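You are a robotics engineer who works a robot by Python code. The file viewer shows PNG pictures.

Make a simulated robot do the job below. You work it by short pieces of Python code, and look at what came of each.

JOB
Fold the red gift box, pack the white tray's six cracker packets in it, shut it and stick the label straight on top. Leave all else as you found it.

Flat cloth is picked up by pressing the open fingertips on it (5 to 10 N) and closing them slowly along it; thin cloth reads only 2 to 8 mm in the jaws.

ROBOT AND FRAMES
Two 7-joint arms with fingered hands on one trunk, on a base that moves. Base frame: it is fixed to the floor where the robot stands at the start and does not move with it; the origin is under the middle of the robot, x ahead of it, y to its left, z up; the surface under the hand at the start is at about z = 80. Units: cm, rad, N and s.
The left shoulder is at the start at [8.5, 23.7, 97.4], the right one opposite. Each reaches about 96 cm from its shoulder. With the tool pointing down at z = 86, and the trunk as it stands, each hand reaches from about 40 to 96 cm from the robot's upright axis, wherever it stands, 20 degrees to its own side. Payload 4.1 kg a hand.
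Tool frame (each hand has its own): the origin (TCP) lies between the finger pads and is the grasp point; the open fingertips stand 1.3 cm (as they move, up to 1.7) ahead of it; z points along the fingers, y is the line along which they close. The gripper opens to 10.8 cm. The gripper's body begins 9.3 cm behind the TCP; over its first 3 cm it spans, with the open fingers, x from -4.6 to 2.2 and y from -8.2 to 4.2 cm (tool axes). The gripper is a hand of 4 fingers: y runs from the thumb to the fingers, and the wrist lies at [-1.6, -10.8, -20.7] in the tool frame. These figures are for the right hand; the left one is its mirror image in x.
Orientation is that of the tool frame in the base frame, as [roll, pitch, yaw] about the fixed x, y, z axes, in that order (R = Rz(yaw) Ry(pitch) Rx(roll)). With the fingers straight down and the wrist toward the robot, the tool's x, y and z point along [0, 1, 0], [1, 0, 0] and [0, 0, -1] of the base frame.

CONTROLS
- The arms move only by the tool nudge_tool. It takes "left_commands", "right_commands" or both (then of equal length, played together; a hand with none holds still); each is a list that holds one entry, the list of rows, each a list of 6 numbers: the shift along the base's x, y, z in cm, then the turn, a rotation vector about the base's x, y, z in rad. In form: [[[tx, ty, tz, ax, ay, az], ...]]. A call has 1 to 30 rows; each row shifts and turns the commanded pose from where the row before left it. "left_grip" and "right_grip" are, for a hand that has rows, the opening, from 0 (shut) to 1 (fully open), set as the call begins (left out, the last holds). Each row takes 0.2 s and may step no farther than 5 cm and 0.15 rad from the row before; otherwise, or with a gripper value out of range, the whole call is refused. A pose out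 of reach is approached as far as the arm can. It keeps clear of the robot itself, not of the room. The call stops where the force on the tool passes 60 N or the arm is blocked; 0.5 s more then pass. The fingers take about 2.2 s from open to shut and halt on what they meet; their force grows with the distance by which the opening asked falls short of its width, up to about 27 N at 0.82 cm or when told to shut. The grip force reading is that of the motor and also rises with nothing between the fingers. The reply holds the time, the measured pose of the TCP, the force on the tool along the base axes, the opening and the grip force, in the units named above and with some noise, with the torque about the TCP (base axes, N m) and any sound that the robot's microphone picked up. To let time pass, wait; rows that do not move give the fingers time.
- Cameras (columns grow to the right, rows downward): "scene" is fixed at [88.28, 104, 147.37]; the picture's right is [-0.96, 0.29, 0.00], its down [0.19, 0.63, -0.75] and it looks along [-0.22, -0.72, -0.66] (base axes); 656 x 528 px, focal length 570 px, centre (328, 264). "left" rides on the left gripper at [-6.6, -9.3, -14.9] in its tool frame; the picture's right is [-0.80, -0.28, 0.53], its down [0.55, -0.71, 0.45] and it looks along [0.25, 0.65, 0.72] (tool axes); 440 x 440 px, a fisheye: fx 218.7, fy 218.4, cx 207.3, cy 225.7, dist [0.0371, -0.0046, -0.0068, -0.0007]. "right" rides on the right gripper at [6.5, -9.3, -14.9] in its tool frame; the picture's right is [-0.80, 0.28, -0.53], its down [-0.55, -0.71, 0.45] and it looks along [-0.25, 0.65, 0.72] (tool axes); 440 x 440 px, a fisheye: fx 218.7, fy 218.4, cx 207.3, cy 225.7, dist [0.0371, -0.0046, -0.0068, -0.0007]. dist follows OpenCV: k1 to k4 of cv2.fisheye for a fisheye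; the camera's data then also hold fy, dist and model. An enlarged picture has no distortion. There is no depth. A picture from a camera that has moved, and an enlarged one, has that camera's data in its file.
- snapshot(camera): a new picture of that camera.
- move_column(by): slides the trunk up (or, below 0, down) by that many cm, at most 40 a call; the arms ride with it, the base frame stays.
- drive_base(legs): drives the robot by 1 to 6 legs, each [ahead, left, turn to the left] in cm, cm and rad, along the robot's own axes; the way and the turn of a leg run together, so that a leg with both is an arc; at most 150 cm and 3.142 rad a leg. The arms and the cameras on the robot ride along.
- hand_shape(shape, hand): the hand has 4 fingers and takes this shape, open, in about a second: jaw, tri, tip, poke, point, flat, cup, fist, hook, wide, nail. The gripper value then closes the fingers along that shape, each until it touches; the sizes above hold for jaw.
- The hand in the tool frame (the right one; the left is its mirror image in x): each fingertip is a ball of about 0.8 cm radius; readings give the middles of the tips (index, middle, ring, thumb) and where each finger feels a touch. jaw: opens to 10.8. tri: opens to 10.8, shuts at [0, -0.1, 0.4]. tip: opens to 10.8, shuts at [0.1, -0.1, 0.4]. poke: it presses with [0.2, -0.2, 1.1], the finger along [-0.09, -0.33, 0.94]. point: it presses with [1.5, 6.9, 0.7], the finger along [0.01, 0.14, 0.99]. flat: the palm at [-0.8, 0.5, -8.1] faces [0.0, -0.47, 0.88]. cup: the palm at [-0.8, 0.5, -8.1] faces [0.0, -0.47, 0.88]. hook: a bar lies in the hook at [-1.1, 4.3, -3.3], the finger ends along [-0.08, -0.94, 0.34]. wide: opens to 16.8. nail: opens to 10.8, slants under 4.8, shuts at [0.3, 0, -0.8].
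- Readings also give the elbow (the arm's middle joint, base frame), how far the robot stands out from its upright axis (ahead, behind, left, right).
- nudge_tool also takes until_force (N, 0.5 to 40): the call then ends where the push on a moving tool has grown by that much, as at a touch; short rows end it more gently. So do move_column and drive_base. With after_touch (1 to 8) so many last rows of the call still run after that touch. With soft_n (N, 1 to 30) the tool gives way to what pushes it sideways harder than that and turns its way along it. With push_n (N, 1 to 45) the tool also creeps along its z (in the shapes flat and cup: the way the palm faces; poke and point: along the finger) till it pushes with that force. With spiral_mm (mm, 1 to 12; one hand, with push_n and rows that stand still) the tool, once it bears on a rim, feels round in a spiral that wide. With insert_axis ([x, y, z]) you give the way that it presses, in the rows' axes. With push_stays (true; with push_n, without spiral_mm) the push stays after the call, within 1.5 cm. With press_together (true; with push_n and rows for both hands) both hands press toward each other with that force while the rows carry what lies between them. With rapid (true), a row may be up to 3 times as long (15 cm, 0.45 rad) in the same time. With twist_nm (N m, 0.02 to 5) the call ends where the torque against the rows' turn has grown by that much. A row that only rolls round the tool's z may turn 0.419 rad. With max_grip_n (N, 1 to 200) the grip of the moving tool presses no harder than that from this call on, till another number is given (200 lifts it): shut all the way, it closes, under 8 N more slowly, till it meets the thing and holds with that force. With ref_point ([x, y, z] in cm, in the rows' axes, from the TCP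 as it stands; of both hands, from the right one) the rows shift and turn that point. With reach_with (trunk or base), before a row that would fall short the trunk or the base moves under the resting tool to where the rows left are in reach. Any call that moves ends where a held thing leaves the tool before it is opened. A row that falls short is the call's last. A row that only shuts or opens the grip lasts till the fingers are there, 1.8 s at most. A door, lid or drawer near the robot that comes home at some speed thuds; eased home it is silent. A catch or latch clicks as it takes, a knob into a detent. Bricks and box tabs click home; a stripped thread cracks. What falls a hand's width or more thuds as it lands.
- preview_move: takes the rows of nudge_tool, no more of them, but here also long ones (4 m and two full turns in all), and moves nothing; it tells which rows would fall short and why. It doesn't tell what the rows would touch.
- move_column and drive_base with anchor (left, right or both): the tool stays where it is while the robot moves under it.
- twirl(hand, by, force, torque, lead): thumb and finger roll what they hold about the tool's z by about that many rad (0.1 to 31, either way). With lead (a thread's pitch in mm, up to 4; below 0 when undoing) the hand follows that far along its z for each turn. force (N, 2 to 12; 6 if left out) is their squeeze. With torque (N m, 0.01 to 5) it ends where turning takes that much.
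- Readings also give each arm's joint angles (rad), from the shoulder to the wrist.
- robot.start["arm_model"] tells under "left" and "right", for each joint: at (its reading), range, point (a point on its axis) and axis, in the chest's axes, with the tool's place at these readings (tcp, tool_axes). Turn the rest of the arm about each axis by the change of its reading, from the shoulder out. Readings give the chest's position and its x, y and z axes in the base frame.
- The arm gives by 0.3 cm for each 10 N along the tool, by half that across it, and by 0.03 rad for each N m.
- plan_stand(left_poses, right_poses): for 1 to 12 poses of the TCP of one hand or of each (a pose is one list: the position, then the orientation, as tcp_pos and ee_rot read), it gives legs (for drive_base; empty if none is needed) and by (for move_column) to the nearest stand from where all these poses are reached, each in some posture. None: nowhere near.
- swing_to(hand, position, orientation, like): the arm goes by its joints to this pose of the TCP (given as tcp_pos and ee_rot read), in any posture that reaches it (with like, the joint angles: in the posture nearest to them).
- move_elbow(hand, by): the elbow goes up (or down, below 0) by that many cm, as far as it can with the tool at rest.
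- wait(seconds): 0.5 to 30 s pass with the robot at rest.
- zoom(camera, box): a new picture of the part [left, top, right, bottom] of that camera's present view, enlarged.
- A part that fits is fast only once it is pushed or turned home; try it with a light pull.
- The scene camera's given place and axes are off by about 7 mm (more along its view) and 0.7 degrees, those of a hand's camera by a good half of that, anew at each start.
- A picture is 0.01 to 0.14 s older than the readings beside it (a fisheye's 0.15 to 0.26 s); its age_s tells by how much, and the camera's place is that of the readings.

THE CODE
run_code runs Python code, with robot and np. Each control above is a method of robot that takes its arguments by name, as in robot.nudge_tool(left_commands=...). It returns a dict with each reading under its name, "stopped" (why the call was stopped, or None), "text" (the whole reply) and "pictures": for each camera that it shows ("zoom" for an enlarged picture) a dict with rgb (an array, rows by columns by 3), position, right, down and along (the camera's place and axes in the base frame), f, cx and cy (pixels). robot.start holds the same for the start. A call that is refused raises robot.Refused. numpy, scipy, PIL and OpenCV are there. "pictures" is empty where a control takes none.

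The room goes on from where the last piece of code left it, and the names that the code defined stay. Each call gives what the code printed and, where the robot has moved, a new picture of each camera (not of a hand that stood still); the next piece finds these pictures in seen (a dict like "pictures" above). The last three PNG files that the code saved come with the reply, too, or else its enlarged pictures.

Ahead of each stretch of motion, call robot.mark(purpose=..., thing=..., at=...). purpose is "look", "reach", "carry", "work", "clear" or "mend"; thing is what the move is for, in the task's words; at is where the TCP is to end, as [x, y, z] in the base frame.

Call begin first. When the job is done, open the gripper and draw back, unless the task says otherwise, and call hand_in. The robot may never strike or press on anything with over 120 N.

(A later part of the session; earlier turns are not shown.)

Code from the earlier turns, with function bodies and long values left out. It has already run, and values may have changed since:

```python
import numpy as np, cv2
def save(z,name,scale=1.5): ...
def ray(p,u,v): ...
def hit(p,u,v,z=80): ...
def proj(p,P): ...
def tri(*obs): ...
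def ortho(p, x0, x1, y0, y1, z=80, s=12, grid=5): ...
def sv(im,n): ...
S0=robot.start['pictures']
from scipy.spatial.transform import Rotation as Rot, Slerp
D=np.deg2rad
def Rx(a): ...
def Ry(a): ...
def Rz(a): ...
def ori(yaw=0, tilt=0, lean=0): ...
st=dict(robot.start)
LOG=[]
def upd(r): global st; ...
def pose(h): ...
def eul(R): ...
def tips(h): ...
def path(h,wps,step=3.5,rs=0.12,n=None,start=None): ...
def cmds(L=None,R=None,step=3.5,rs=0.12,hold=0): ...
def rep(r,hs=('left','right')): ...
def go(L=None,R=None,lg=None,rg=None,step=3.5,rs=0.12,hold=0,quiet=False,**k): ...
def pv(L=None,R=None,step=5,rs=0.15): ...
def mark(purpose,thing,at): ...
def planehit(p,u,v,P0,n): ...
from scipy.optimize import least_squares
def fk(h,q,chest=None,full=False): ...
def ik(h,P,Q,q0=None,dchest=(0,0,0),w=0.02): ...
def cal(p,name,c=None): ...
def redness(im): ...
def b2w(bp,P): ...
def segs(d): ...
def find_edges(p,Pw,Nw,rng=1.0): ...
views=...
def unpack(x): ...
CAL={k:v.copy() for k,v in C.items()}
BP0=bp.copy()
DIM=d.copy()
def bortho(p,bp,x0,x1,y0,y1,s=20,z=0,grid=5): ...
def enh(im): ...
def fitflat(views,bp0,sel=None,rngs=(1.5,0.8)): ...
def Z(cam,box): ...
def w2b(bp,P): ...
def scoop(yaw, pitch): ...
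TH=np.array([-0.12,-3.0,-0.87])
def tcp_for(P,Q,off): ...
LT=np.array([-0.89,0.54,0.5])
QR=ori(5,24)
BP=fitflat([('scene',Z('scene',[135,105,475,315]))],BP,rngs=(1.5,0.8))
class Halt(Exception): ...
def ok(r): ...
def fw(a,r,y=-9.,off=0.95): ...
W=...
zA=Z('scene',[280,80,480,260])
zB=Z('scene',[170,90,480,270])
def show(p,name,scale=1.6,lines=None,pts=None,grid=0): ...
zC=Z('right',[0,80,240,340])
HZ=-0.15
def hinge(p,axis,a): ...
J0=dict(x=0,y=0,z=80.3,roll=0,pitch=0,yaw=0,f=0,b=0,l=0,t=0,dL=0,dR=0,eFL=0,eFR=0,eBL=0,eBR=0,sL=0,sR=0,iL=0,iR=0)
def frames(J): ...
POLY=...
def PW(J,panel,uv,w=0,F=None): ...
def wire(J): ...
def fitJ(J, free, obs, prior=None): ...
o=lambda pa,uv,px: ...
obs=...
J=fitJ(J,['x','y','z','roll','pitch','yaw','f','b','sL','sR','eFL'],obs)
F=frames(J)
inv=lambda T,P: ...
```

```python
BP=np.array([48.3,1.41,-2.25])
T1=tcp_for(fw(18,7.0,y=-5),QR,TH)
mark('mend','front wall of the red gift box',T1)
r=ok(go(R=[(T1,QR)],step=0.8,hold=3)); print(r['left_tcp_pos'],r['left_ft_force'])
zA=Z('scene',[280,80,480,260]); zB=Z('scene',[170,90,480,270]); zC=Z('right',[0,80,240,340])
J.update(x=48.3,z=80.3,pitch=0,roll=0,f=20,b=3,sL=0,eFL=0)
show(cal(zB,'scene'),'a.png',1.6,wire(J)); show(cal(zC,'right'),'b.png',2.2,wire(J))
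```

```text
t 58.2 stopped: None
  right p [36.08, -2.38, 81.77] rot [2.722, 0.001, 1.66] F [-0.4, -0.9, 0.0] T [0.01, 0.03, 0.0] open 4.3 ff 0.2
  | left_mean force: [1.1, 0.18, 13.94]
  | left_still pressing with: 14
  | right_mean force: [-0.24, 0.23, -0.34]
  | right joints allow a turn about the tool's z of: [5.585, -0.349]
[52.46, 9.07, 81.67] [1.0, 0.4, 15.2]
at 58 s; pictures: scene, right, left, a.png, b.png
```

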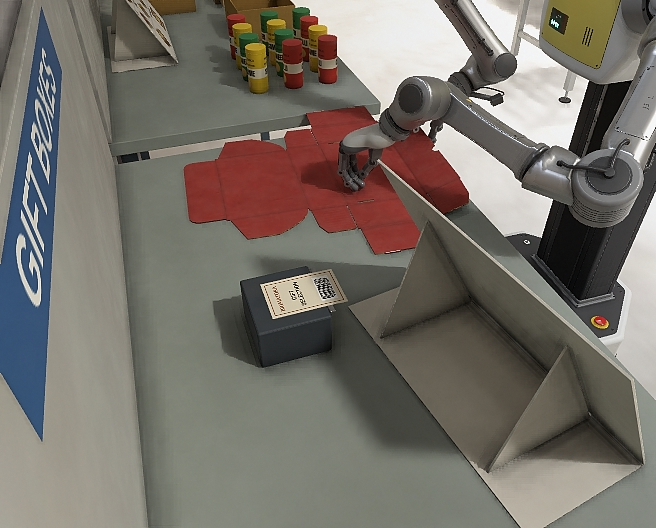

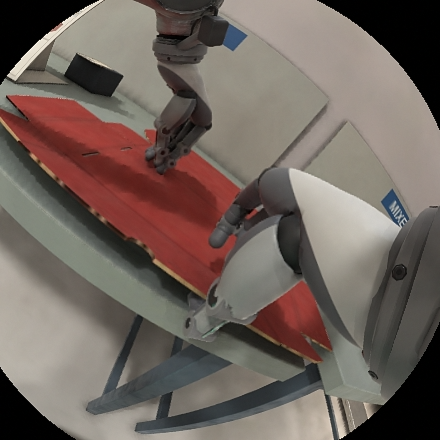

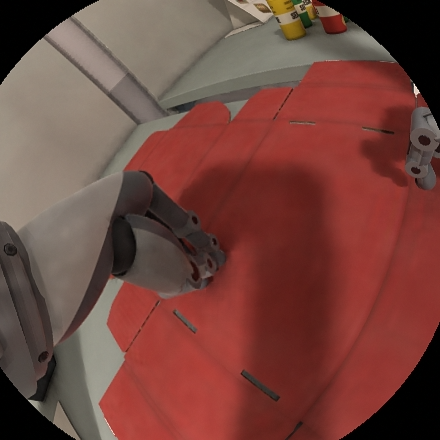

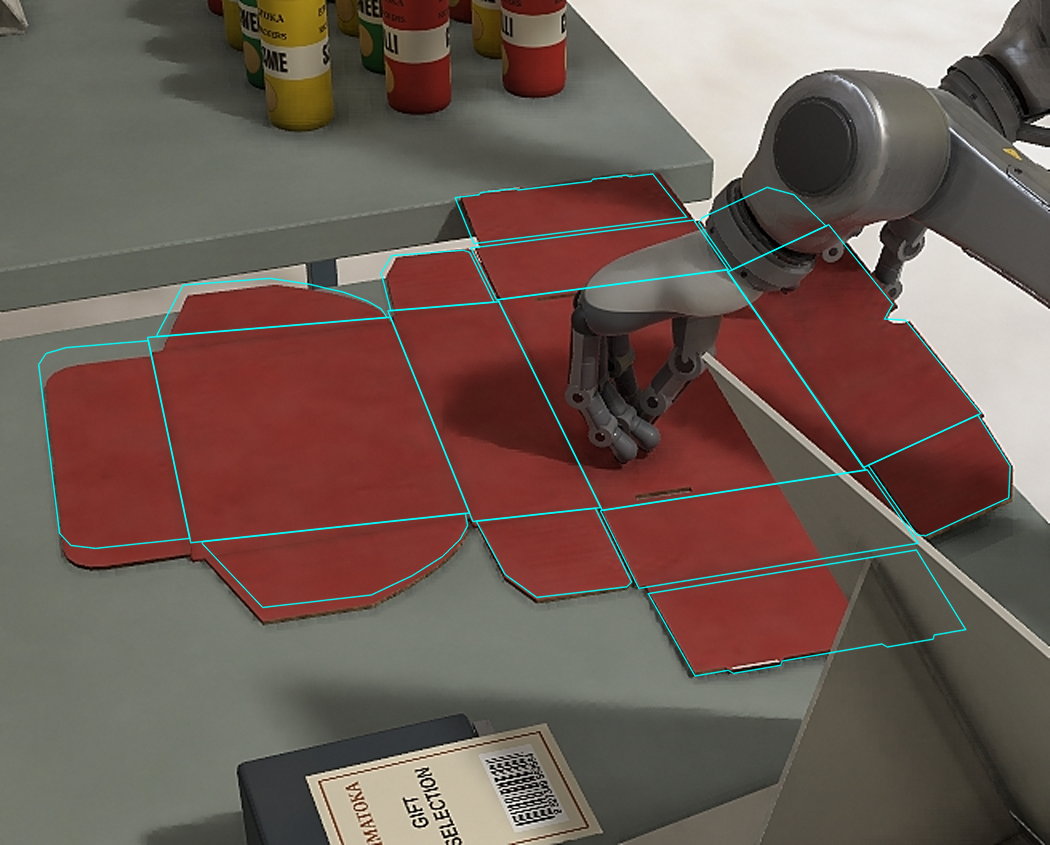

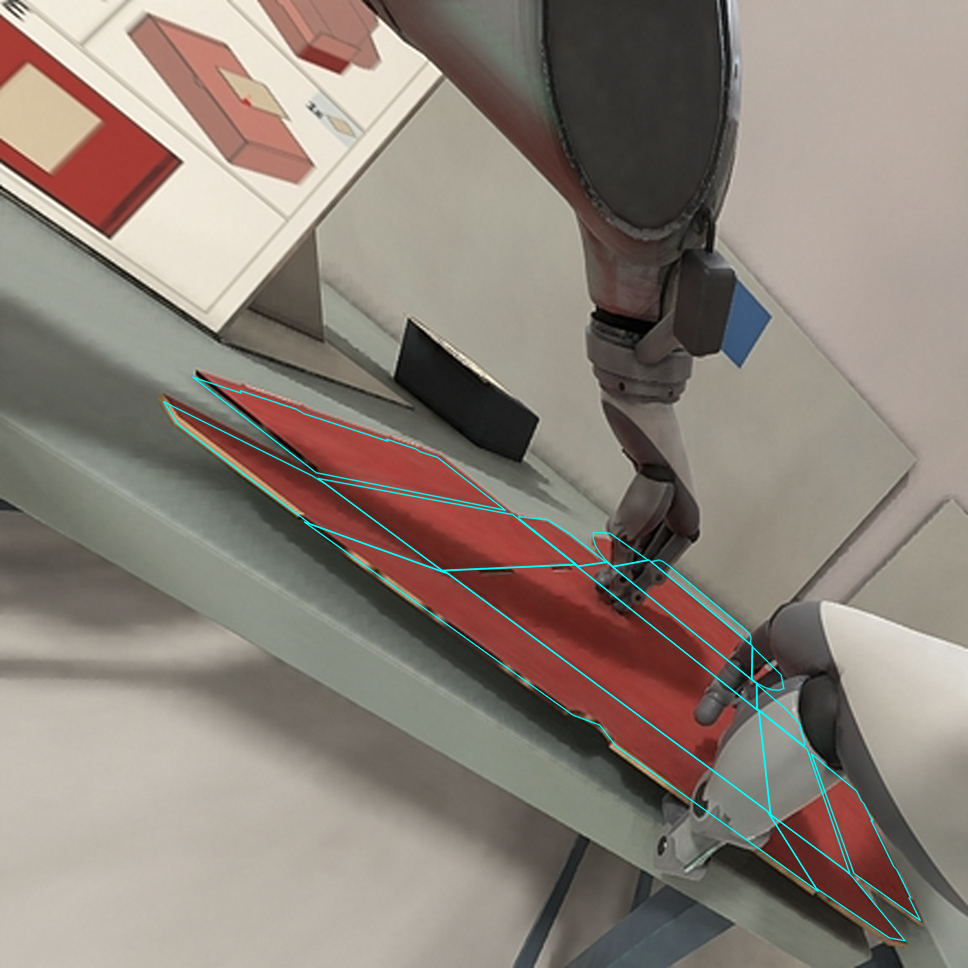

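```python
zs3=Z('scene',[135,105,475,315])
BP=fitflat([('scene',zs3),('left',seen['left'])],BP,sel=lambda P:P[:,0]>-8.4,rngs=(1.2,0.8))
PT=np.array([1.5,6.9,0.0]); FD=np.array([0.01,0.14,0.99]); FD/=np.linalg.norm(FD)
def fing(f,palm):
    # right hand: index along f, palm side toward 'palm'
    f=np.array(f,float); f/=np.linalg.norm(f); y=-np.array(palm,float); y-=f*(y@f); y/=np.linalg.norm(y)
    yt=np.array([0,1.,0]); yt-=FD*(yt@FD); yt/=np.linalg.norm(yt)
    return np.stack([np.cross(y,f),y,f],1)@np.stack([np.cross(yt,FD),yt,FD],1).T
def bw_pose(a,r,y,roll,hook,slope=0):
    Rb=Rz(BP[2]); n=np.array([-np.sin(D(a)),0,np.cos(D(a))]); e=np.array([np.cos(D(a)),0,np.sin(D(a))])
    P=b2w(BP,np.array([8.45,y,-0.15])+r*e-0.95*n)[0]
    f=np.array([0,1.,0])+np.tan(D(hook))*n-np.tan(D(slope))*e
    Q=fing(Rb@f,Rb@np.array([-np.sin(D(roll)),0,np.cos(D(roll))])); return P-Q@PT,Q
for dx in (6.5,):
  for rollk in (0.3,0.5,0.7):
    q=np.array([1.2,0.9,-1.5,1.1,-1.0,0.9,-1.2]); print('rollk',rollk)
    for a,r_,hk,sl in ((0,20,-10,-25),(20,19,0,-15),(45,17,8,0),(70,16.5,12,10),(95,16.5,14,15),(128,16.5,16,15)):
        P,Q=bw_pose(a,r_,-17.6,15+a*rollk,hk,sl)
        q,e,pts=ik('right',P,Q,q0=q,dchest=(dx,0,0),w=0.1); print('  ',a,P,'err %.2f'%e,q,'elbow',pts[3],'wrist',pts[5])
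```

```text
fit [48.14  1.43 -2.64] [87, 29] rms 0.54
rollk 0.3
   0 [ 73.   -16.    85.54] err 0.00 [ 0.95  0.87 -1.21  1.15 -0.91  0.52 -1.4 ] elbow [ 31.88 -48.11 103.39] wrist [ 60.54 -32.74  96.16]
   20 [ 69.88 -17.72  91.53] err 0.00 [ 0.76  0.86 -0.89  1.18 -0.72  0.71 -1.86] elbow [ 28.2  -49.48  98.97] wrist [ 59.5  -38.14  96.39]
   45 [ 63.94 -18.86  96.65] err 0.00 [ 0.78  0.91 -0.84  1.17 -0.67  1.05 -2.1 ] elbow [ 28.05 -50.89 100.97] wrist [ 60.16 -41.62 100.64]
   70 [ 57.39 -18.44 100.15] err 0.00 [ 0.81  1.07 -0.84  1.41 -0.79  1.07 -2.08] elbow [ 26.13 -54.59 105.5 ] wrist [ 56.33 -40.57 107.72]
   95 [ 49.63 -17.36 100.83] err 0.00 [ 0.75  1.27 -0.82  1.79 -0.97  0.86 -1.95] elbow [ 21.02 -58.9  109.63] wrist [ 46.9  -38.05 111.45]
   128 [ 39.94 -16.12  96.66] err 0.00 [ 0.57  1.48 -0.85  2.2  -1.35  0.44 -1.73] elbow [ 13.95 -62.14 113.23] wrist [ 33.06 -35.54 107.78]
rollk 0.5
   0 [ 73.   -16.    85.54] err 0.00 [ 0.95  0.87 -1.21  1.15 -0.91  0.52 -1.4 ] elbow [ 31.88 -48.11 103.39] wrist [ 60.54 -32.74  96.16]
   20 [ 69.51 -17.58  91.26] err 0.00 [ 0.73  0.85 -0.86  1.2  -0.75  0.67 -1.91] elbow [ 27.55 -49.59  98.2 ] wrist [ 58.71 -37.85  95.83]
   45 [ 63.16 -18.82  95.87] err 0.00 [ 0.71  0.9  -0.76  1.22 -0.69  0.97 -2.24] elbow [ 26.46 -51.12  98.94] wrist [ 58.46 -41.55  98.99]
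   70 [ 56.46 -18.76  98.81] err 0.00 [ 0.69  1.04 -0.73  1.46 -0.8   0.98 -2.31] elbow [ 23.96 -54.9  102.31] wrist [ 54.29 -41.27 104.9 ]
   95 [ 48.77 -18.05  98.96] err 0.00 [ 0.55  1.22 -0.67  1.81 -0.97  0.77 -2.31] elbow [ 18.2  -59.13 105.03] wrist [ 44.98 -39.52 107.5 ]
   128 [ 39.39 -17.16  93.99] err 0.00 [ 0.18  1.31 -0.57  2.14 -1.21  0.37 -2.45] elbow [  8.95 -61.79 104.55] wrist [ 31.76 -37.76 102.1 ]
rollk 0.7
   0 [ 73.   -16.    85.54] err 0.00 [ 0.95  0.87 -1.21  1.15 -0.91  0.52 -1.4 ] elbow [ 31.88 -48.11 103.39] wrist [ 60.54 -32.74  96.16]
   20 [ 69.17 -17.45  90.97] err 0.00 [ 0.7   0.85 -0.83  1.22 -0.77  0.64 -1.96] elbow [ 26.91 -49.61  97.36] wrist [ 57.96 -37.57  95.22]
   45 [ 62.52 -18.77  94.97] err 0.00 [ 0.63  0.86 -0.68  1.26 -0.72  0.92 -2.4 ] elbow [ 25.   -50.8   96.64] wrist [ 57.05 -41.44  97.1 ]
   70 [ 55.87 -19.03  97.26] err 0.00 [ 0.57  0.97 -0.61  1.46 -0.81  0.94 -2.58] elbow [ 22.1  -54.14  98.43] wrist [ 52.95 -41.85 101.61]
   95 [ 48.56 -18.68  96.86] err 0.00 [ 0.38  1.08 -0.5   1.77 -0.96  0.77 -2.72] elbow [ 15.9  -57.49  98.65] wrist [ 44.43 -40.89 103.04]
   128 [ 40.05 -18.17  91.35] err 0.13 [-0.02  0.4   0.19  1.98 -1.56  1.25 -2.95] elbow [  4.29 -41.1   80.01] wrist [ 33.02 -39.88  96.57]
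at 58 s; pictures: 102_zoom.png
```

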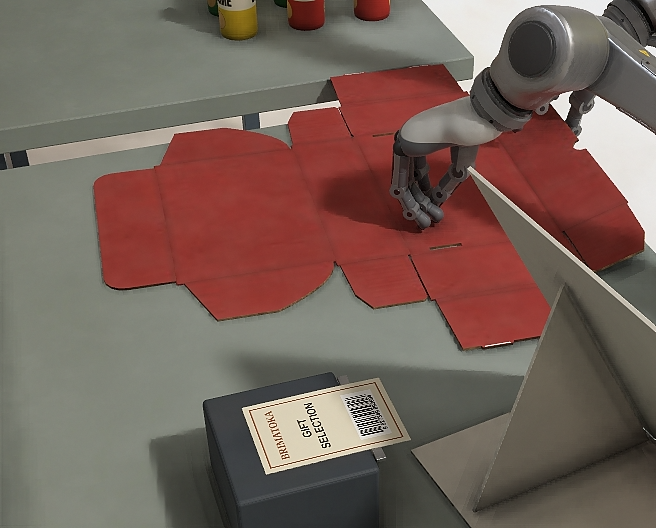

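```python
zt=Z('scene',[220,0,350,104]); show(zt,'a.png',1.5); zt=cal(zt,'scene')
for u,v in ((259,87),(293,81),(328,76)): print(hit(cal(S0['scene'],'scene'),u,v,80))
b=hit(cal(S0['scene'],'scene'),259,87,80)
for h in (12,13,14,15,16): print(h,proj(cal(S0['scene'],'scene'),b+[0,0,h]),proj(zt,b+[0,0,h])*1.5)
```

```text
[ 62.81 -48.43  80.  ]
[ 52.67 -49.58  80.  ]
[ 42.07 -50.    80.  ]
12 [[255.29  43.95]] [[267.13 332.73]]
13 [[254.96  40.17]] [[264.66 304.06]]
14 [[254.63  36.35]] [[262.16 275.15]]
15 [[254.3   32.49]] [[259.65 245.98]]
16 [[253.96  28.6 ]] [[257.11 216.55]]
at 58 s; pictures: a.png
```

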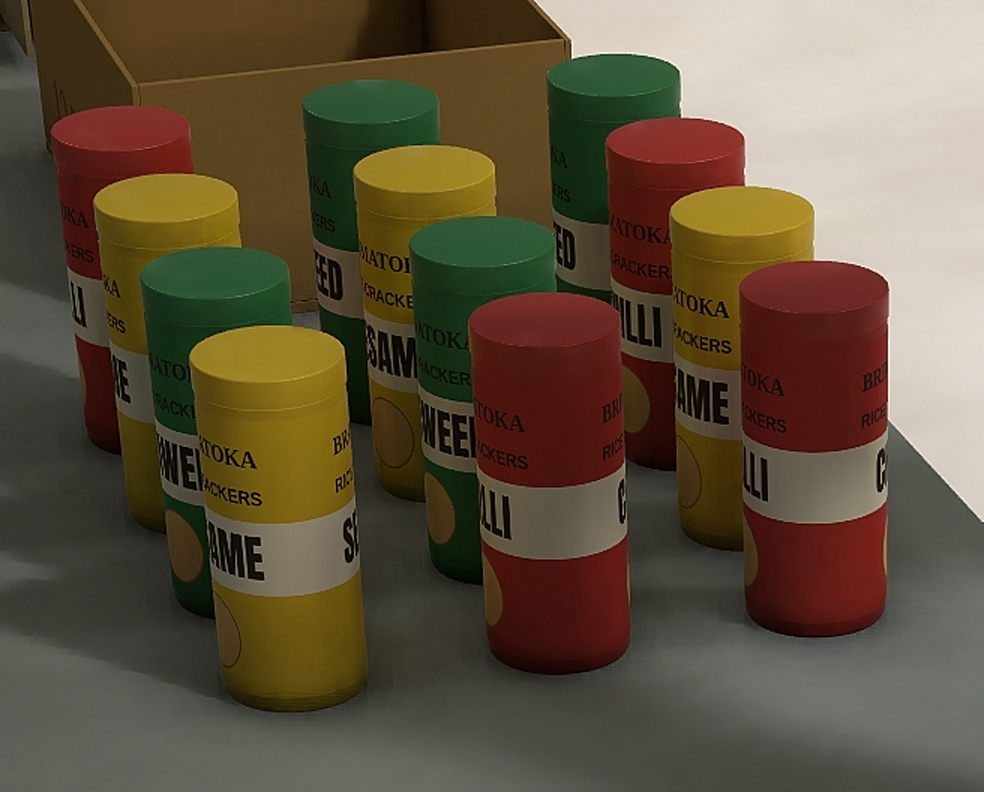

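```python
pr,Qr=pose('right'); pl,Ql=pose('left')
P0,Q0=bw_pose(0,20,-19.6,15,-15,-25)
QL=ori(-22,10); PL=tcp_for(b2w(BP,[-4.3,5.5,0.8])[0],QL,LT)
WR=[(pr+[-2.4,0,0],Qr),(pr+[-2.4,-1,5],Qr),([48,-10,94],ori(-20,-10,10)),(P0+[-6.5,-1.5,6],Q0)]
WL=[(pl+[0,0,1.5],Ql),(PL+[0,0,1.3],QL)]
r=pv(R=WR,L=WL)
assert 'every row' in r['text']
mark('reach','back wall and lid of the red gift box',WR[-1][0])
n=len(path('right',WR,2.2,0.13)); print(n)
Lr=path('left',WL,n=9); Lr=[[0.]*6]*3+Lr+[[0.]*6]*(n-12)
r=upd(robot.nudge_tool(left_commands=[Lr],right_commands=[path('right',WR,2.2,0.13)])); rep(r); ok(r)
print(st['right_joint angles'],st['right_elbow'])
```

```text
every row is in reach
left fingertips at the last pose, as now bent (base frame): [[44.1, 6.9, 81.6], [43.5, 9.5, 82.1], [45.0, 10.6, 82.2], [43.9, 7.7, 82.3]]
right fingertips at the last pose, as now bent (base frame): [[66.7, -20.4, 88.9], [63.5, -23.3, 92.3], [61.5, -23.3, 92.3], [65.6, -19.3, 94.6]]
25
t 64.4 stopped: None
  left p [43.55, 8.05, 81.98] rot [2.98, -0.002, 1.189] F [-1.3, -0.2, 0.2] T [0.02, -0.03, 0.0] open 0.0 ff 27.7
  right p [66.5, -19.16, 91.54] rot [-1.681, -0.237, -0.411] F [0.5, -0.5, 0.3] T [0.01, 0.0, 0.03] open 4.3 ff 0.1
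  | left joints allow a turn about the tool's z of: [5.236, -1.222]
  | right joints allow a turn about the tool's z of: [1.222, -2.967]
[1.225, 1.045, -1.564, 1.285, -0.663, 0.489, -1.405] [26.28, -50.65, 113.75]
at 64 s; pictures: scene, right, left
```

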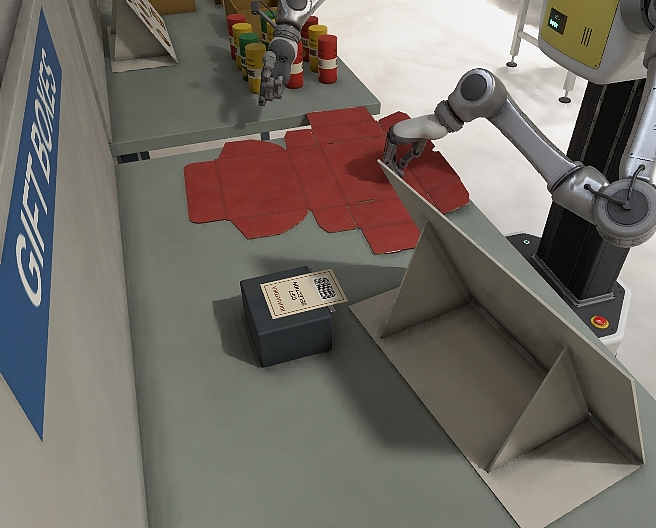

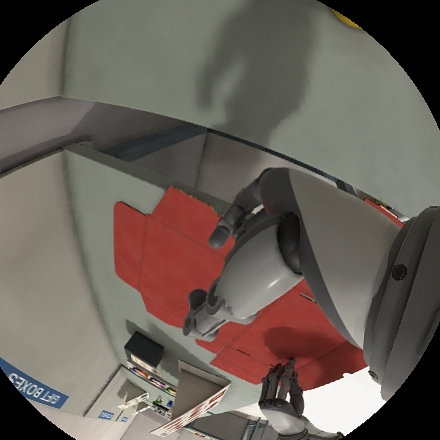

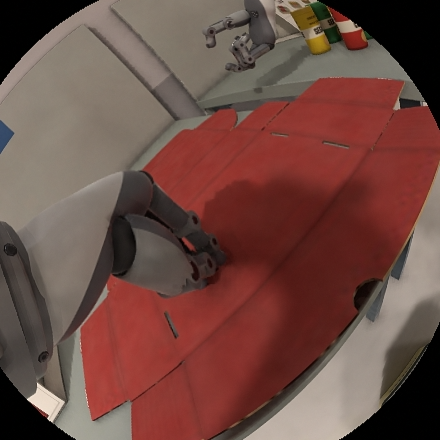

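```python
z1=Z('right',[95,345,195,440]); sv(cv2.rotate(show(z1,None,2.2),cv2.ROTATE_180),'a.png')
z2=Z('right',[170,390,290,440]); sv(cv2.rotate(show(z2,None,2.2),cv2.ROTATE_180),'b.png')
z3=Z('right',[100,140,260,300]); show(cal(z3,'right'),'c.png',2.2,wire(dict(J0,x=BP[0],y=BP[1],yaw=BP[2],f=19)))
zroom=[z1,z2]
```

```text
at 64 s; pictures: a.png, b.png, c.png
```

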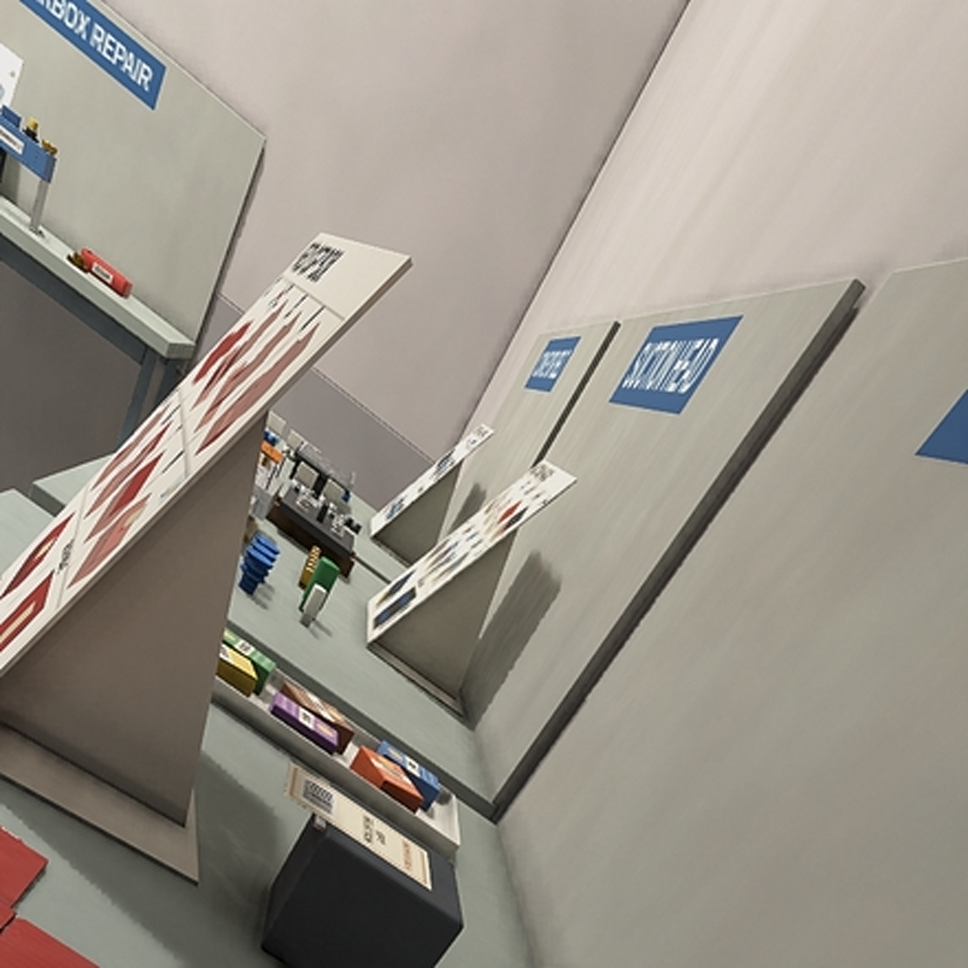

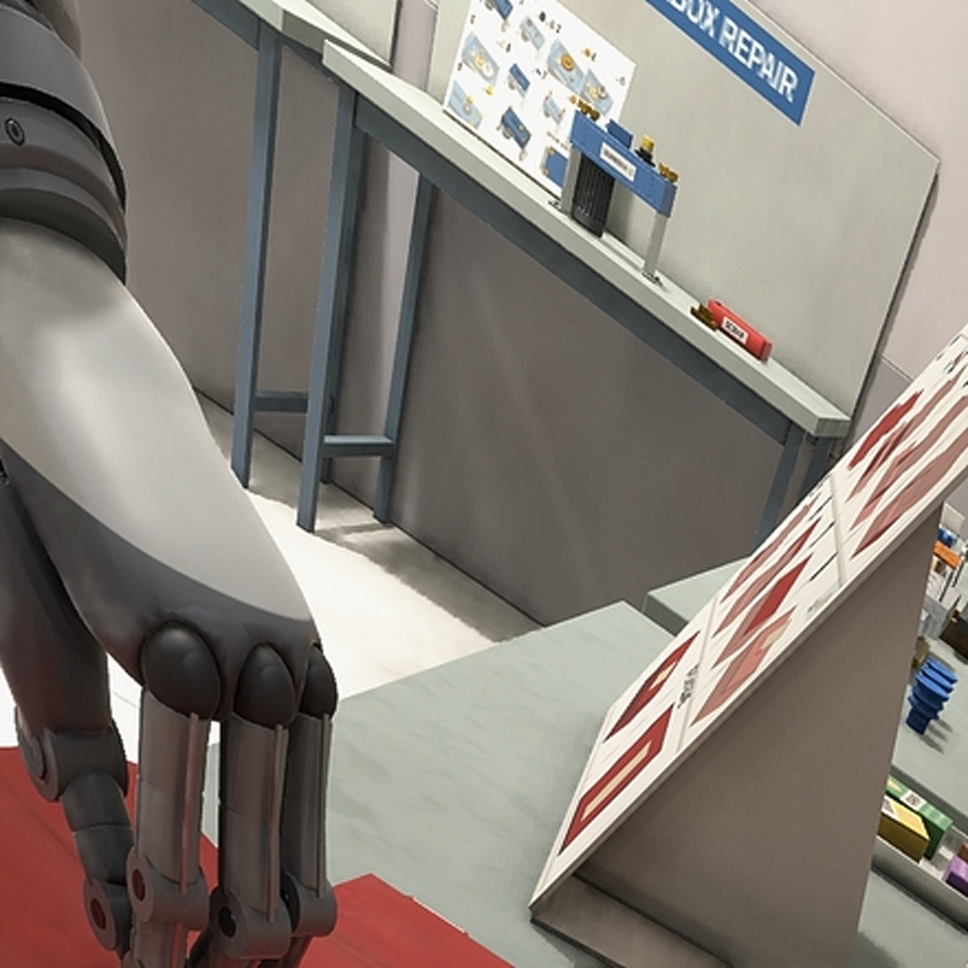

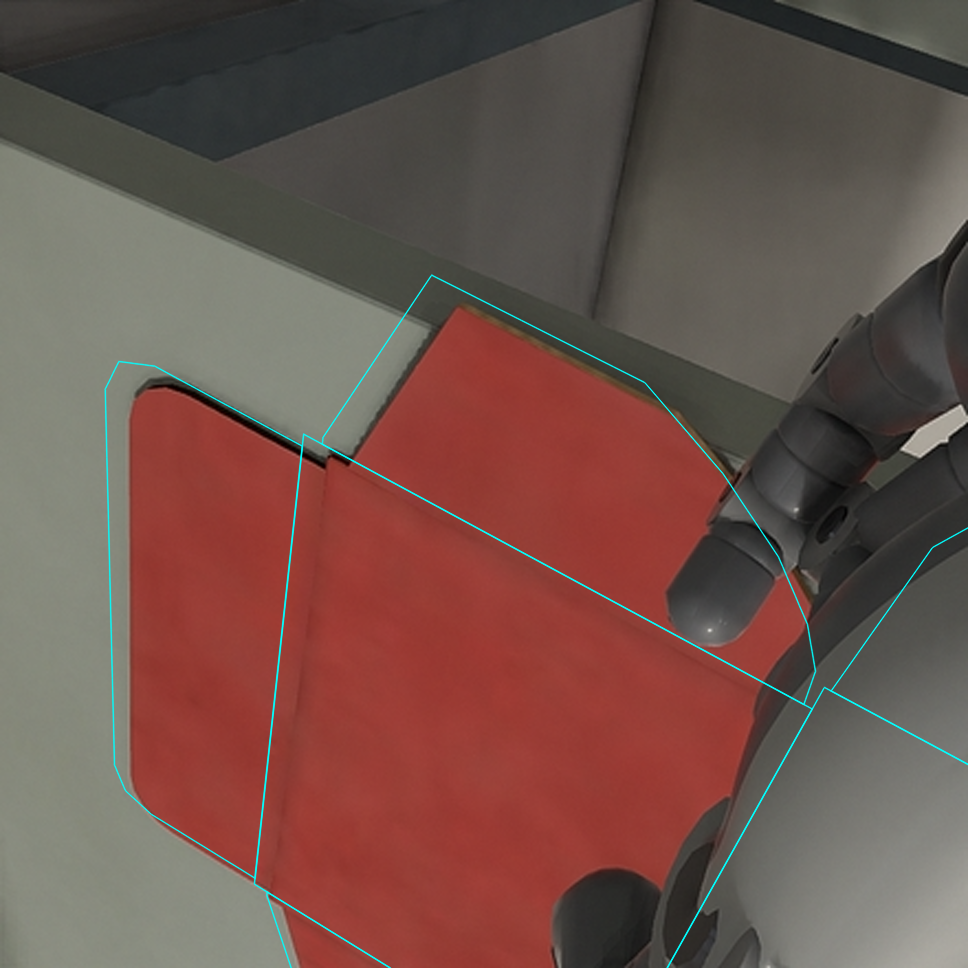

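```python
print([(l['time'],list(l['pictures'].keys())) for l in LOG])
zs4=Z('scene',[135,105,475,315])
L42=[l for l in LOG if abs(l['time']-42.4)<0.2][0]
EP=[(BP0,None,list(views)),(BP,lambda P:P[:,0]>-8.4,[('scene',zs4),('right',z3),('right',seen['right']),('left',seen['left'])])]
if 'left' in L42['pictures'] and 'right' in L42['pictures']:
    EP.append((np.array([51.91,4.56,-13.2]),lambda P:P[:,0]>-8.4,[(k,L42['pictures'][k]) for k in ('scene','left','right') if k in L42['pictures']]))
ti=tips('right')
print('pred tip nominal',(proj(z3,ti[0])+0.5)*2.2-0.5,'cal',(proj(cal(z3,'right'),ti[0])+0.5)*2.2-0.5)
zt1=Z('right',[200,220,240,260]); zt2=Z('left',[195,240,235,280]); zt3=Z('scene',[380,150,410,174]); zt4=Z('scene',[250,80,285,108])
ims=[show(cal(zt1,'right'),None,1,pts=ti),show(cal(zt2,'left'),None,1,pts=tips('left'))]
sv(np.hstack(ims),'a.png'); sv(np.hstack([show(cal(zt3,'scene'),None,1,pts=tips('left')),show(cal(zt4,'scene'),None,1,pts=ti)]),'b.png')
```

```text
[(8.9, []), (11.2, []), (16.0, []), (18.2, []), (20.3, []), (23.9, []), (25.5, []), (29.2, []), (31.6, []), (35.1, []), (37.8, []), (42.4, []), (44.9, []), (49.3, []), (55.3, []), (58.2, [])]
pred tip nominal [[732.93 604.25]] cal [[679.47 596.71]]
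at 64 s; pictures: a.png, b.png
```

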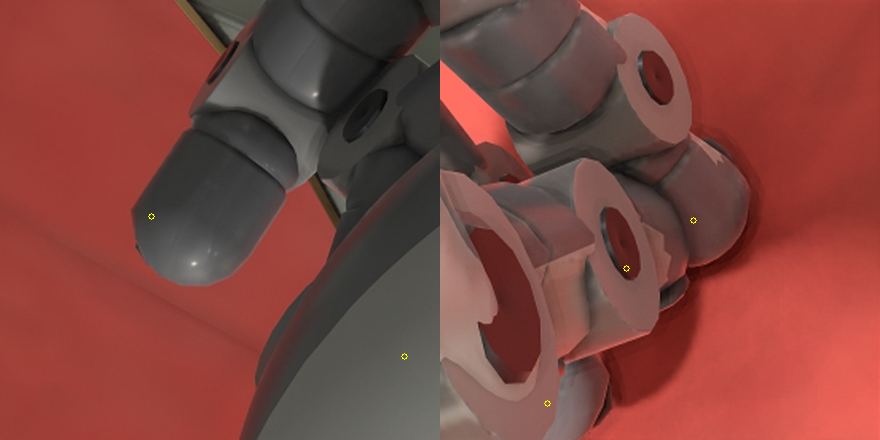

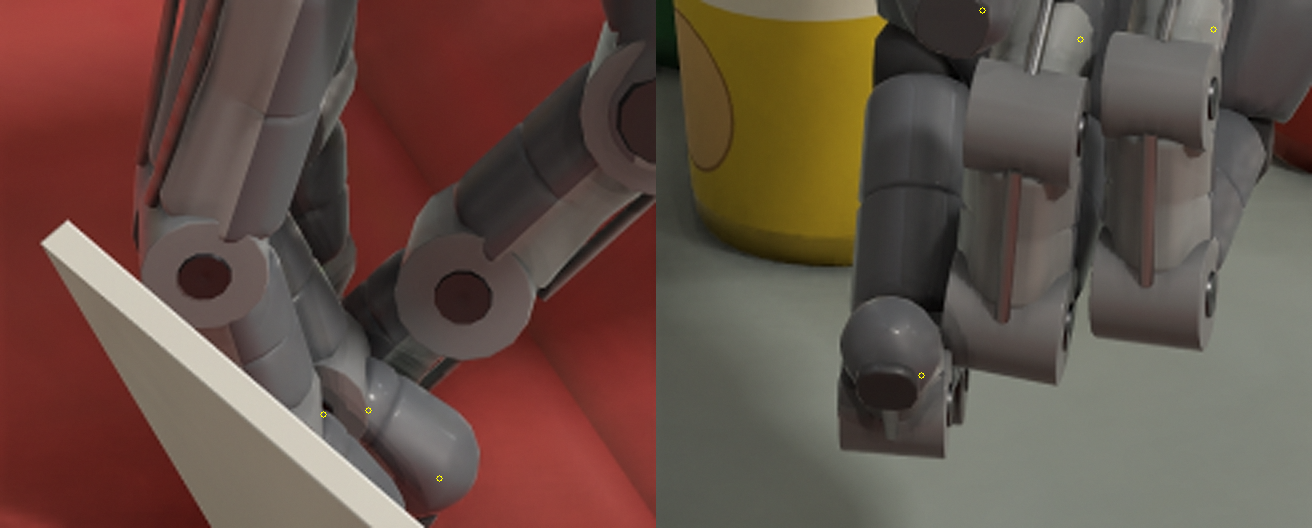

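```python
TIPOBS=[('right',zt1,ti[0],(196,224)),('left',zt2,tips('left')[0],(249,207)),('scene',zt3,tips('left')[1],(427,463)),('scene',zt4,ti[0],(235,346))]
def jointcal(EP,TIPOBS,rngs=(1.6,1.0,0.8)):
    global CAL,DIM
    x=np.r_[DIM,CAL['scene'],CAL['left'],CAL['right'],0,np.concatenate([e[0] for e in EP])]
    def un(x): return x[:8],{'scene':x[8:14],'left':x[14:20],'right':x[20:26]},x[26],x[27:].reshape(-1,3)
    for rng in rngs:
        d,C,dz,B=un(x); P,N=segs(d); OB=[]
        for (b0,sel,vs),b in zip(EP,B):
            m=np.where(sel(P))[0] if sel else np.arange(len(P))
            OB.append([[(m[i],u) for i,u in find_edges(cal(p,nm,C[nm]),b2w(b,P[m])+[0,0,dz],N[m]@Rz(b[2]).T,rng)] for nm,p in vs])
        def res(x):
            d,C,dz,B=un(x); P,N=segs(d); R=[]
            for (b0,sel,vs),b,obs in zip(EP,B,OB):
                Pw=b2w(b,P)+[0,0,dz]; Tw=np.cross(N@Rz(b[2]).T,[0,0,1])
                for (nm,p),o in zip(vs,obs):
                    if not o: continue
                    q=cal(p,nm,C[nm]); idx=[i for i,_ in o]; uv=np.array([u for _,u in o])
                    a=proj(q,Pw[idx]); t=proj(q,Pw[idx]+0.1*Tw[idx])-a; t/=np.linalg.norm(t,axis=1)[:,None]
                    R.append(((uv-a)[:,0]*t[:,1]-(uv-a)[:,1]*t[:,0])*0.4)
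            T=[]
            for nm,p,Pt,px in TIPOBS:
                o_,d_=ray(cal(p,nm,C[nm]),*px); v=Pt-o_; T.append((v-d_*(v@d_))/0.08)
            pri=np.r_[C['scene'][:3]/0.6,C['scene'][3:]/0.01,C['left'][:3]/0.3,C['left'][3:]/0.006,C['right'][:3]/0.3,C['right'][3:]/0.006,dz/0.07]
            return np.r_[np.concatenate(R),pri,np.concatenate(T)]
        sc_=np.ones(len(x)); sc_[[11,12,13,17,18,19,23,24,25]]=0.02
        s=least_squares(res,x,loss='soft_l1',x_scale=sc_); x=s.x
        print([[len(o) for o in ob] for ob in OB],'rms',np.sqrt(np.mean(s.fun[:-19-3*len(TIPOBS)]**2))/0.4)
    d,C,dz,B=un(x); print(d,'dz',dz,B,'tips',np.linalg.norm(s.fun[-3*len(TIPOBS):].reshape(-1,3),axis=1)*0.08)
    for k in C: print(k,C[k][:3],np.rad2deg(C[k][3:]))
    CAL={k:v.copy() for k,v in C.items()}; DIM=d.copy(); return B
B=jointcal(EP,TIPOBS); BP=B[1]
show(cal(z3,'right'),'a.png',2.2,wire(dict(J0,x=BP[0],y=BP[1],yaw=BP[2],f=19)))
sv(ortho(cal(z3,'right'),60,85,-26,-10,z=80,s=35,grid=1),'b.png')
```

```text
[[107, 86, 77, 42, 36, 85, 93, 69, 63], [86, 35, 60, 56]] rms 0.6616467842170113
[[107, 73, 63, 42, 37, 83, 83, 66, 63], [88, 35, 46, 48]] rms 0.48893846987908096
[[107, 61, 63, 42, 38, 75, 73, 61, 58], [88, 35, 44, 41]] rms 0.48858535755418264
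[16.29 20.76  8.13 29.23 18.77 39.87 11.58  7.9 ] dz -0.07738132569512791 [[57.32  6.74  1.62]
 [48.04  1.81 -2.51]] tips [0.09 0.07 0.04 0.13]
scene [0.39 0.5  0.19] [ 0.25 -0.41 -0.13]
left [ 0.15 -0.17 -0.11] [-0.15 -0.22 -0.  ]
right [0.21 0.08 0.16] [ 0.28  0.62 -0.4 ]
at 64 s; pictures: a.png, b.png
```

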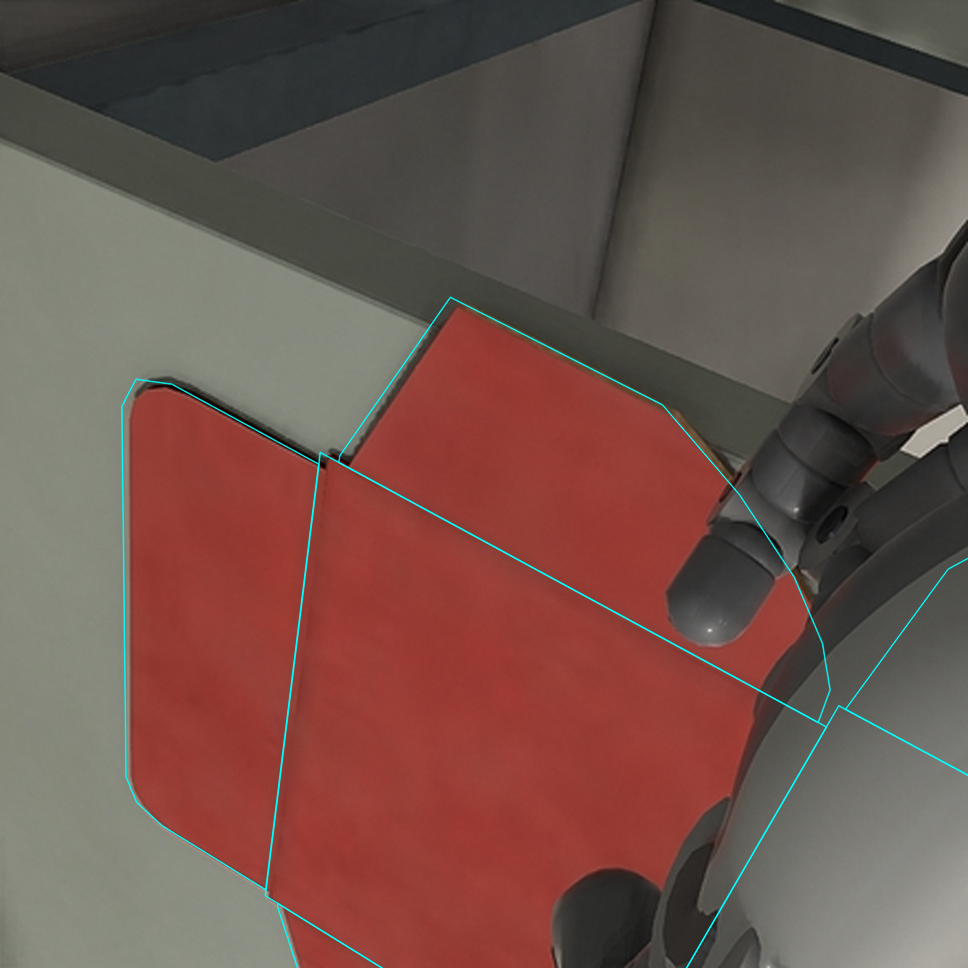

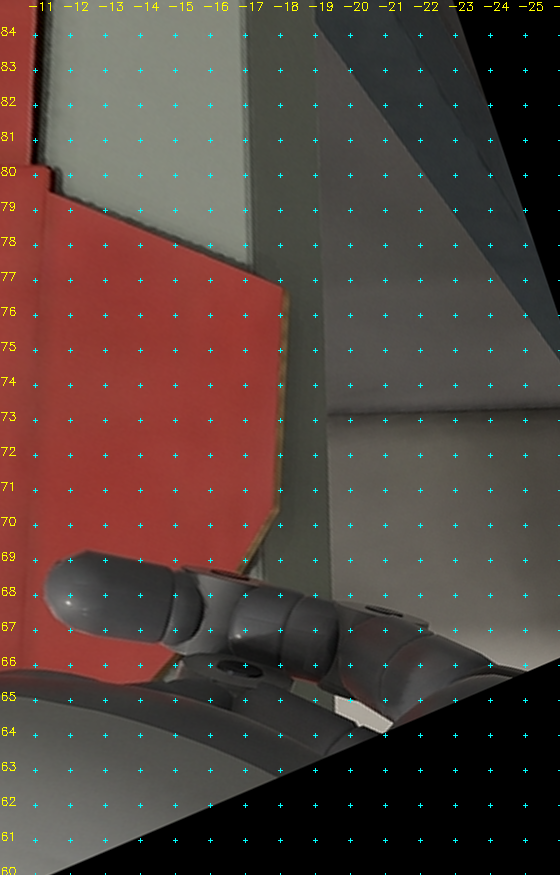

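```python
KS=0.994
_hinge=hinge
def hinge(p,axis,a):
    R=Rot.from_rotvec(np.array(axis,float)*D(a)).as_matrix(); p=np.array([p[0]*KS,p[1]*KS,HZ]); T=np.eye(4); T[:3,:3]=R; T[:3,3]=p-R@p; return T
def PW(J,panel,uv,w=0,F=None):
    F=F or frames(J); uv=np.atleast_2d(np.array(uv,float))
    if uv.shape[1]==2: uv=np.c_[uv,np.full(len(uv),w)]
    uv=uv*[KS,KS,1]
    return uv@F[panel][:3,:3].T+F[panel][:3,3]
mark('reach','back wall and lid of the red gift box',P0)
r=ok(upd(robot.drive_base(legs=[[6.5,0,0]],anchor='left'))); rep(r); print(r['robot x, y, heading'])
r=upd(robot.nudge_tool(left_commands=[[[0]*6]*4],push_n=25,push_stays=True)); rep(r,['left']); ok(r)
r=upd(robot.hand_shape(shape='point',hand='right')); rep(r); print(st['right_fingertips'],tips('right'),w2b(BP,tips('left')))
sv(Z('scene',[200,40,300,120])['rgb'],'a.png')
```

```text
t 67.0 stopped: None
  left p [43.52, 8.04, 82.01] rot [2.98, -0.002, 1.189] F [0.1, 0.4, -0.2] T [-0.01, 0.01, 0.03] open 0.0 ff 26.6
  right p [72.93, -19.17, 91.54] rot [-1.681, -0.236, -0.409] F [-0.1, 0.1, 0.1] T [-0.03, -0.02, 0.03] open 4.3 ff 0.1
[-4.94, -1.41, -0.002]
t 68.3 stopped: None
  left p [43.77, 8.04, 81.43] rot [2.963, 0.003, 1.187] F [-3.0, 5.2, 22.9] T [-0.26, -0.19, 0.0] open 0.0 ff 26.8
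  | left_mean force: [-1.78, 2.88, 13.94]
  | left_still pressing with: 25
  | right_mean force: [0.2, 0.13, 0.07]
  | left joints allow a turn about the tool's z of: [5.411, -1.222]
t 69.9 stopped: None
  left p [43.79, 8.03, 81.43] rot [2.963, 0.003, 1.187] F [-3.5, 4.2, 22.9] T [-0.23, -0.17, 0.0] open 0.0 ff 27.0
  right p [72.92, -19.09, 91.63] rot [-1.681, -0.236, -0.409] F [0.2, -0.2, 0.0] T [-0.02, 0.0, 0.01] open 0.0 ff 0.1
  | left_still pressing with: 25
[[1.55, 7.08, -0.15], [-1.13, -0.75, -5.5], [-2.75, -1.24, -6.17], [1.1, 3.49, -2.73]] [[ 75.44 -21.19  85.17]
 [ 69.48 -23.47  92.68]
 [ 67.67 -23.35  92.85]
 [ 73.35 -22.65  88.81]] [[-4.06  4.83  0.67]
 [-4.76  7.29  1.15]
 [-3.24  8.42  1.15]
 [-4.26  5.6   1.35]]
at 70 s; pictures: scene, right, left, a.png
```

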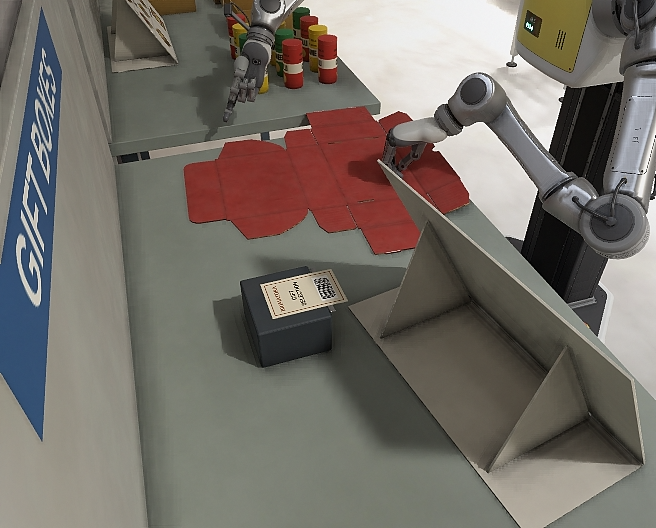

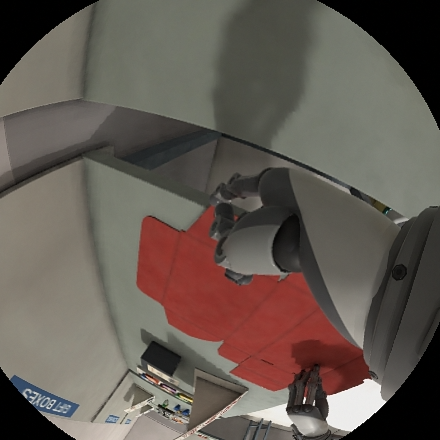

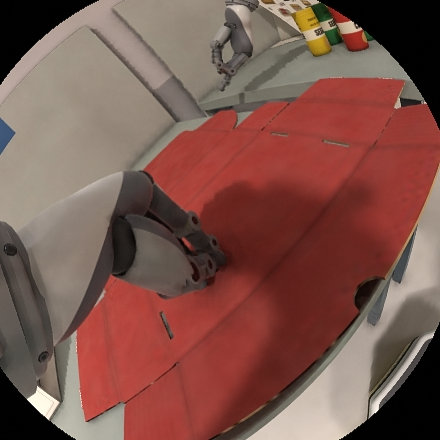

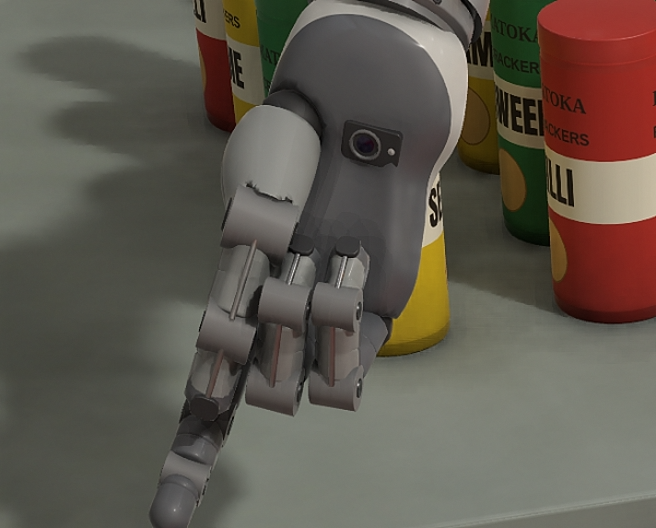

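```python
PT=np.array([1.55,7.08,-0.15])
def bw_pose(a,r,y,roll,hook,slope=0):
    Rb=Rz(BP[2]); n=np.array([-np.sin(D(a)),0,np.cos(D(a))]); e=np.array([np.cos(D(a)),0,np.sin(D(a))])
    P=b2w(BP,np.array([8.4,y,-0.15])+r*e-0.95*n)[0]
    f=np.array([0,1.,0])+np.tan(D(hook))*n-np.tan(D(slope))*e
    Q=fing(Rb@f,Rb@np.array([-np.sin(D(roll)),0,np.cos(D(roll))])); return P-Q@PT,Q
Q0=pose('right')[1]
W=[(tcp_for(p,Q0,PT),Q0) for p in ([75.4,-19.9,82],[75.4,-19.7,79.4],[75.4,-19.2,78.9],[75.4,-18.2,78.9])]
mark('reach','back wall and lid of the red gift box',W[-1][0])
r=ok(go(R=W,rg=1.0,step=0.7)); print(st['right_fingertips'],tips('right'),st['right_elbow'])
sv(Z('right',[180,170,260,250])['rgb'],'a.png')
W=[(tcp_for(p,Q0,PT),Q0) for p in ([75.4,-18.2,80.2],[75.4,-17.8,80.8])]+[bw_pose(8,19.3,-17.4,17,-12,-22),bw_pose(16,18.5,-17.2,20,-6,-18),bw_pose(26,17.7,-17.2,23,0,-12)]
mark('work','back wall and lid of the red gift box',W[-1][0])
r=ok(go(R=W,step=0.8,rs=0.05,hold=2)); print(st['right_elbow'],r['left_ft_force'])
J=dict(J0,x=BP[0],y=BP[1],yaw=BP[2],f=19,b=20,l=5,dR=8)
show(cal(Z('scene',[170,60,480,270]),'scene'),'b.png',1.6,wire(J))
```

```text
t 73.6 stopped: None
  right p [72.92, -16.23, 85.18] rot [-1.68, -0.236, -0.41] F [0.0, 0.1, 0.4] T [0.0, -0.02, -0.04] open 10.37 ff 0.0
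  | left_still pressing with: 25
  | right joints allow a turn about the tool's z of: [1.047, -2.618]
[[1.52, 6.73, -0.05], [-0.97, -0.67, -6.07], [-2.67, -1.15, -6.65], [1.08, 3.42, -2.9]] [[ 75.4  -18.16  79.04]
 [ 69.39 -21.2   86.24]
 [ 67.55 -20.97  86.37]
 [ 73.25 -19.92  82.43]] [33.94, -47.91, 108.85]
t 76.4 stopped: stopped in row 12 (right hand): the arm was blocked (forearm on something outside); the commanded pose is now the measured one
  right p [69.6, -15.71, 92.73] rot [-1.411, -0.368, -0.336] F [0.3, 1.4, -3.5] T [0.1, 0.0, -0.01] open 10.37 ff 0.1
  | left_still pressing with: 25
  | left_touch: [[-0.83, 1.09, 0.77], -, -, -]
  | right_touch: [[1.35, 6.18, 0.11], -, -, -]
  | right joints allow a turn about the tool's z of: [1.222, -1.047]
  | the right forearm leant on something, up to 71 N
  | hardest press of base, trunk or arm so far: 70 N
  | stops so far: 1
  | stopped in row 12 (right hand): the arm was blocked (forearm on something outside); the commanded pose is now the measured one
Traceback (most recent call last):
  File "code40", line 14, in <module>
    r=ok(go(R=W,step=0.8,rs=0.05,hold=2)); print(st['right_elbow'],r['left_ft_force'])
  File "code29", line 3, in ok
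    if r['stopped']: raise Halt(r['stopped'])
                     ^^^^^^^^^^^^^^^^^^^^^^^^
Halt: stopped in row 12 (right hand): the arm was blocked (forearm on something outside); the commanded pose is now the measured one
at 76 s; hardest press of base, trunk or arm so far: 70 N; pictures: scene, right, a.png
```

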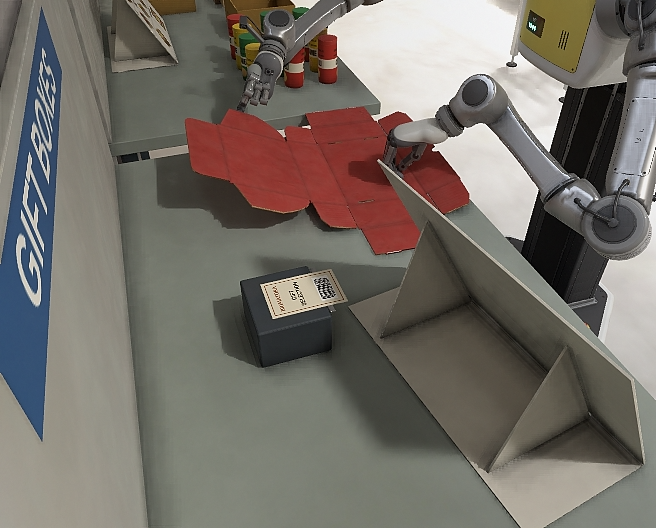

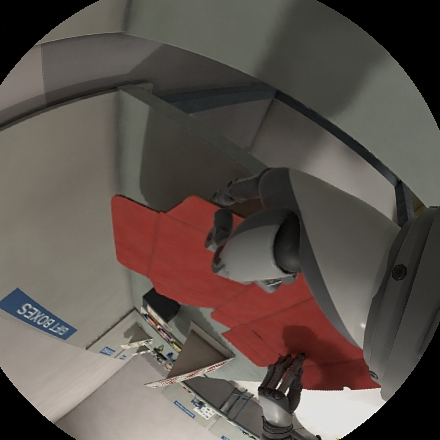

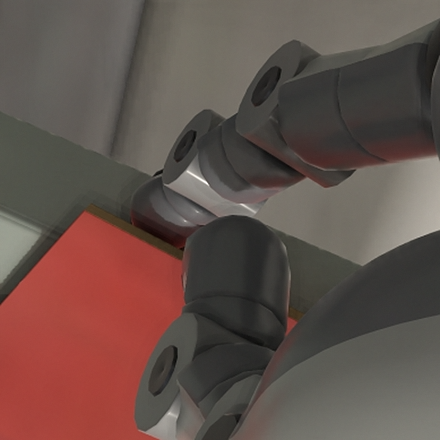

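```python
print(st['right_joint angles'],st['right_elbow'],st['chest position']); print(fk('right',st['right_joint angles'],full=True))
zt_b=Z('scene',[220,0,350,104]); show(zt_b,'a.png',1.5)
show(Z('scene',[220,0,480,130]),'b.png',1.5)
show(Z('left',[200,0,400,120]),'c.png',2)
```

```text
[0.894, 0.963, -1.155, 1.311, -0.579, 0.511, -1.833] [29.28, -51.43, 103.98] [-5.3, -1.09, 115.03]
(array([ 69.33, -15.77,  92.98]), array([[ 0.88,  0.39,  0.27],
       [-0.31,  0.03,  0.95],
       [ 0.36, -0.92,  0.15]]), array([[  1.36, -17.7 , 115.18],
       [  3.05, -24.81, 115.99],
       [ 10.13, -33.25, 112.75],
       [ 28.85, -50.81, 104.4 ],
       [ 38.92, -48.68, 100.44],
       [ 58.06, -35.32,  99.24],
       [ 60.55, -31.03,  96.86]]))
at 77 s; hardest press of base, trunk or arm so far: 70 N; pictures: a.png, b.png, c.png
```

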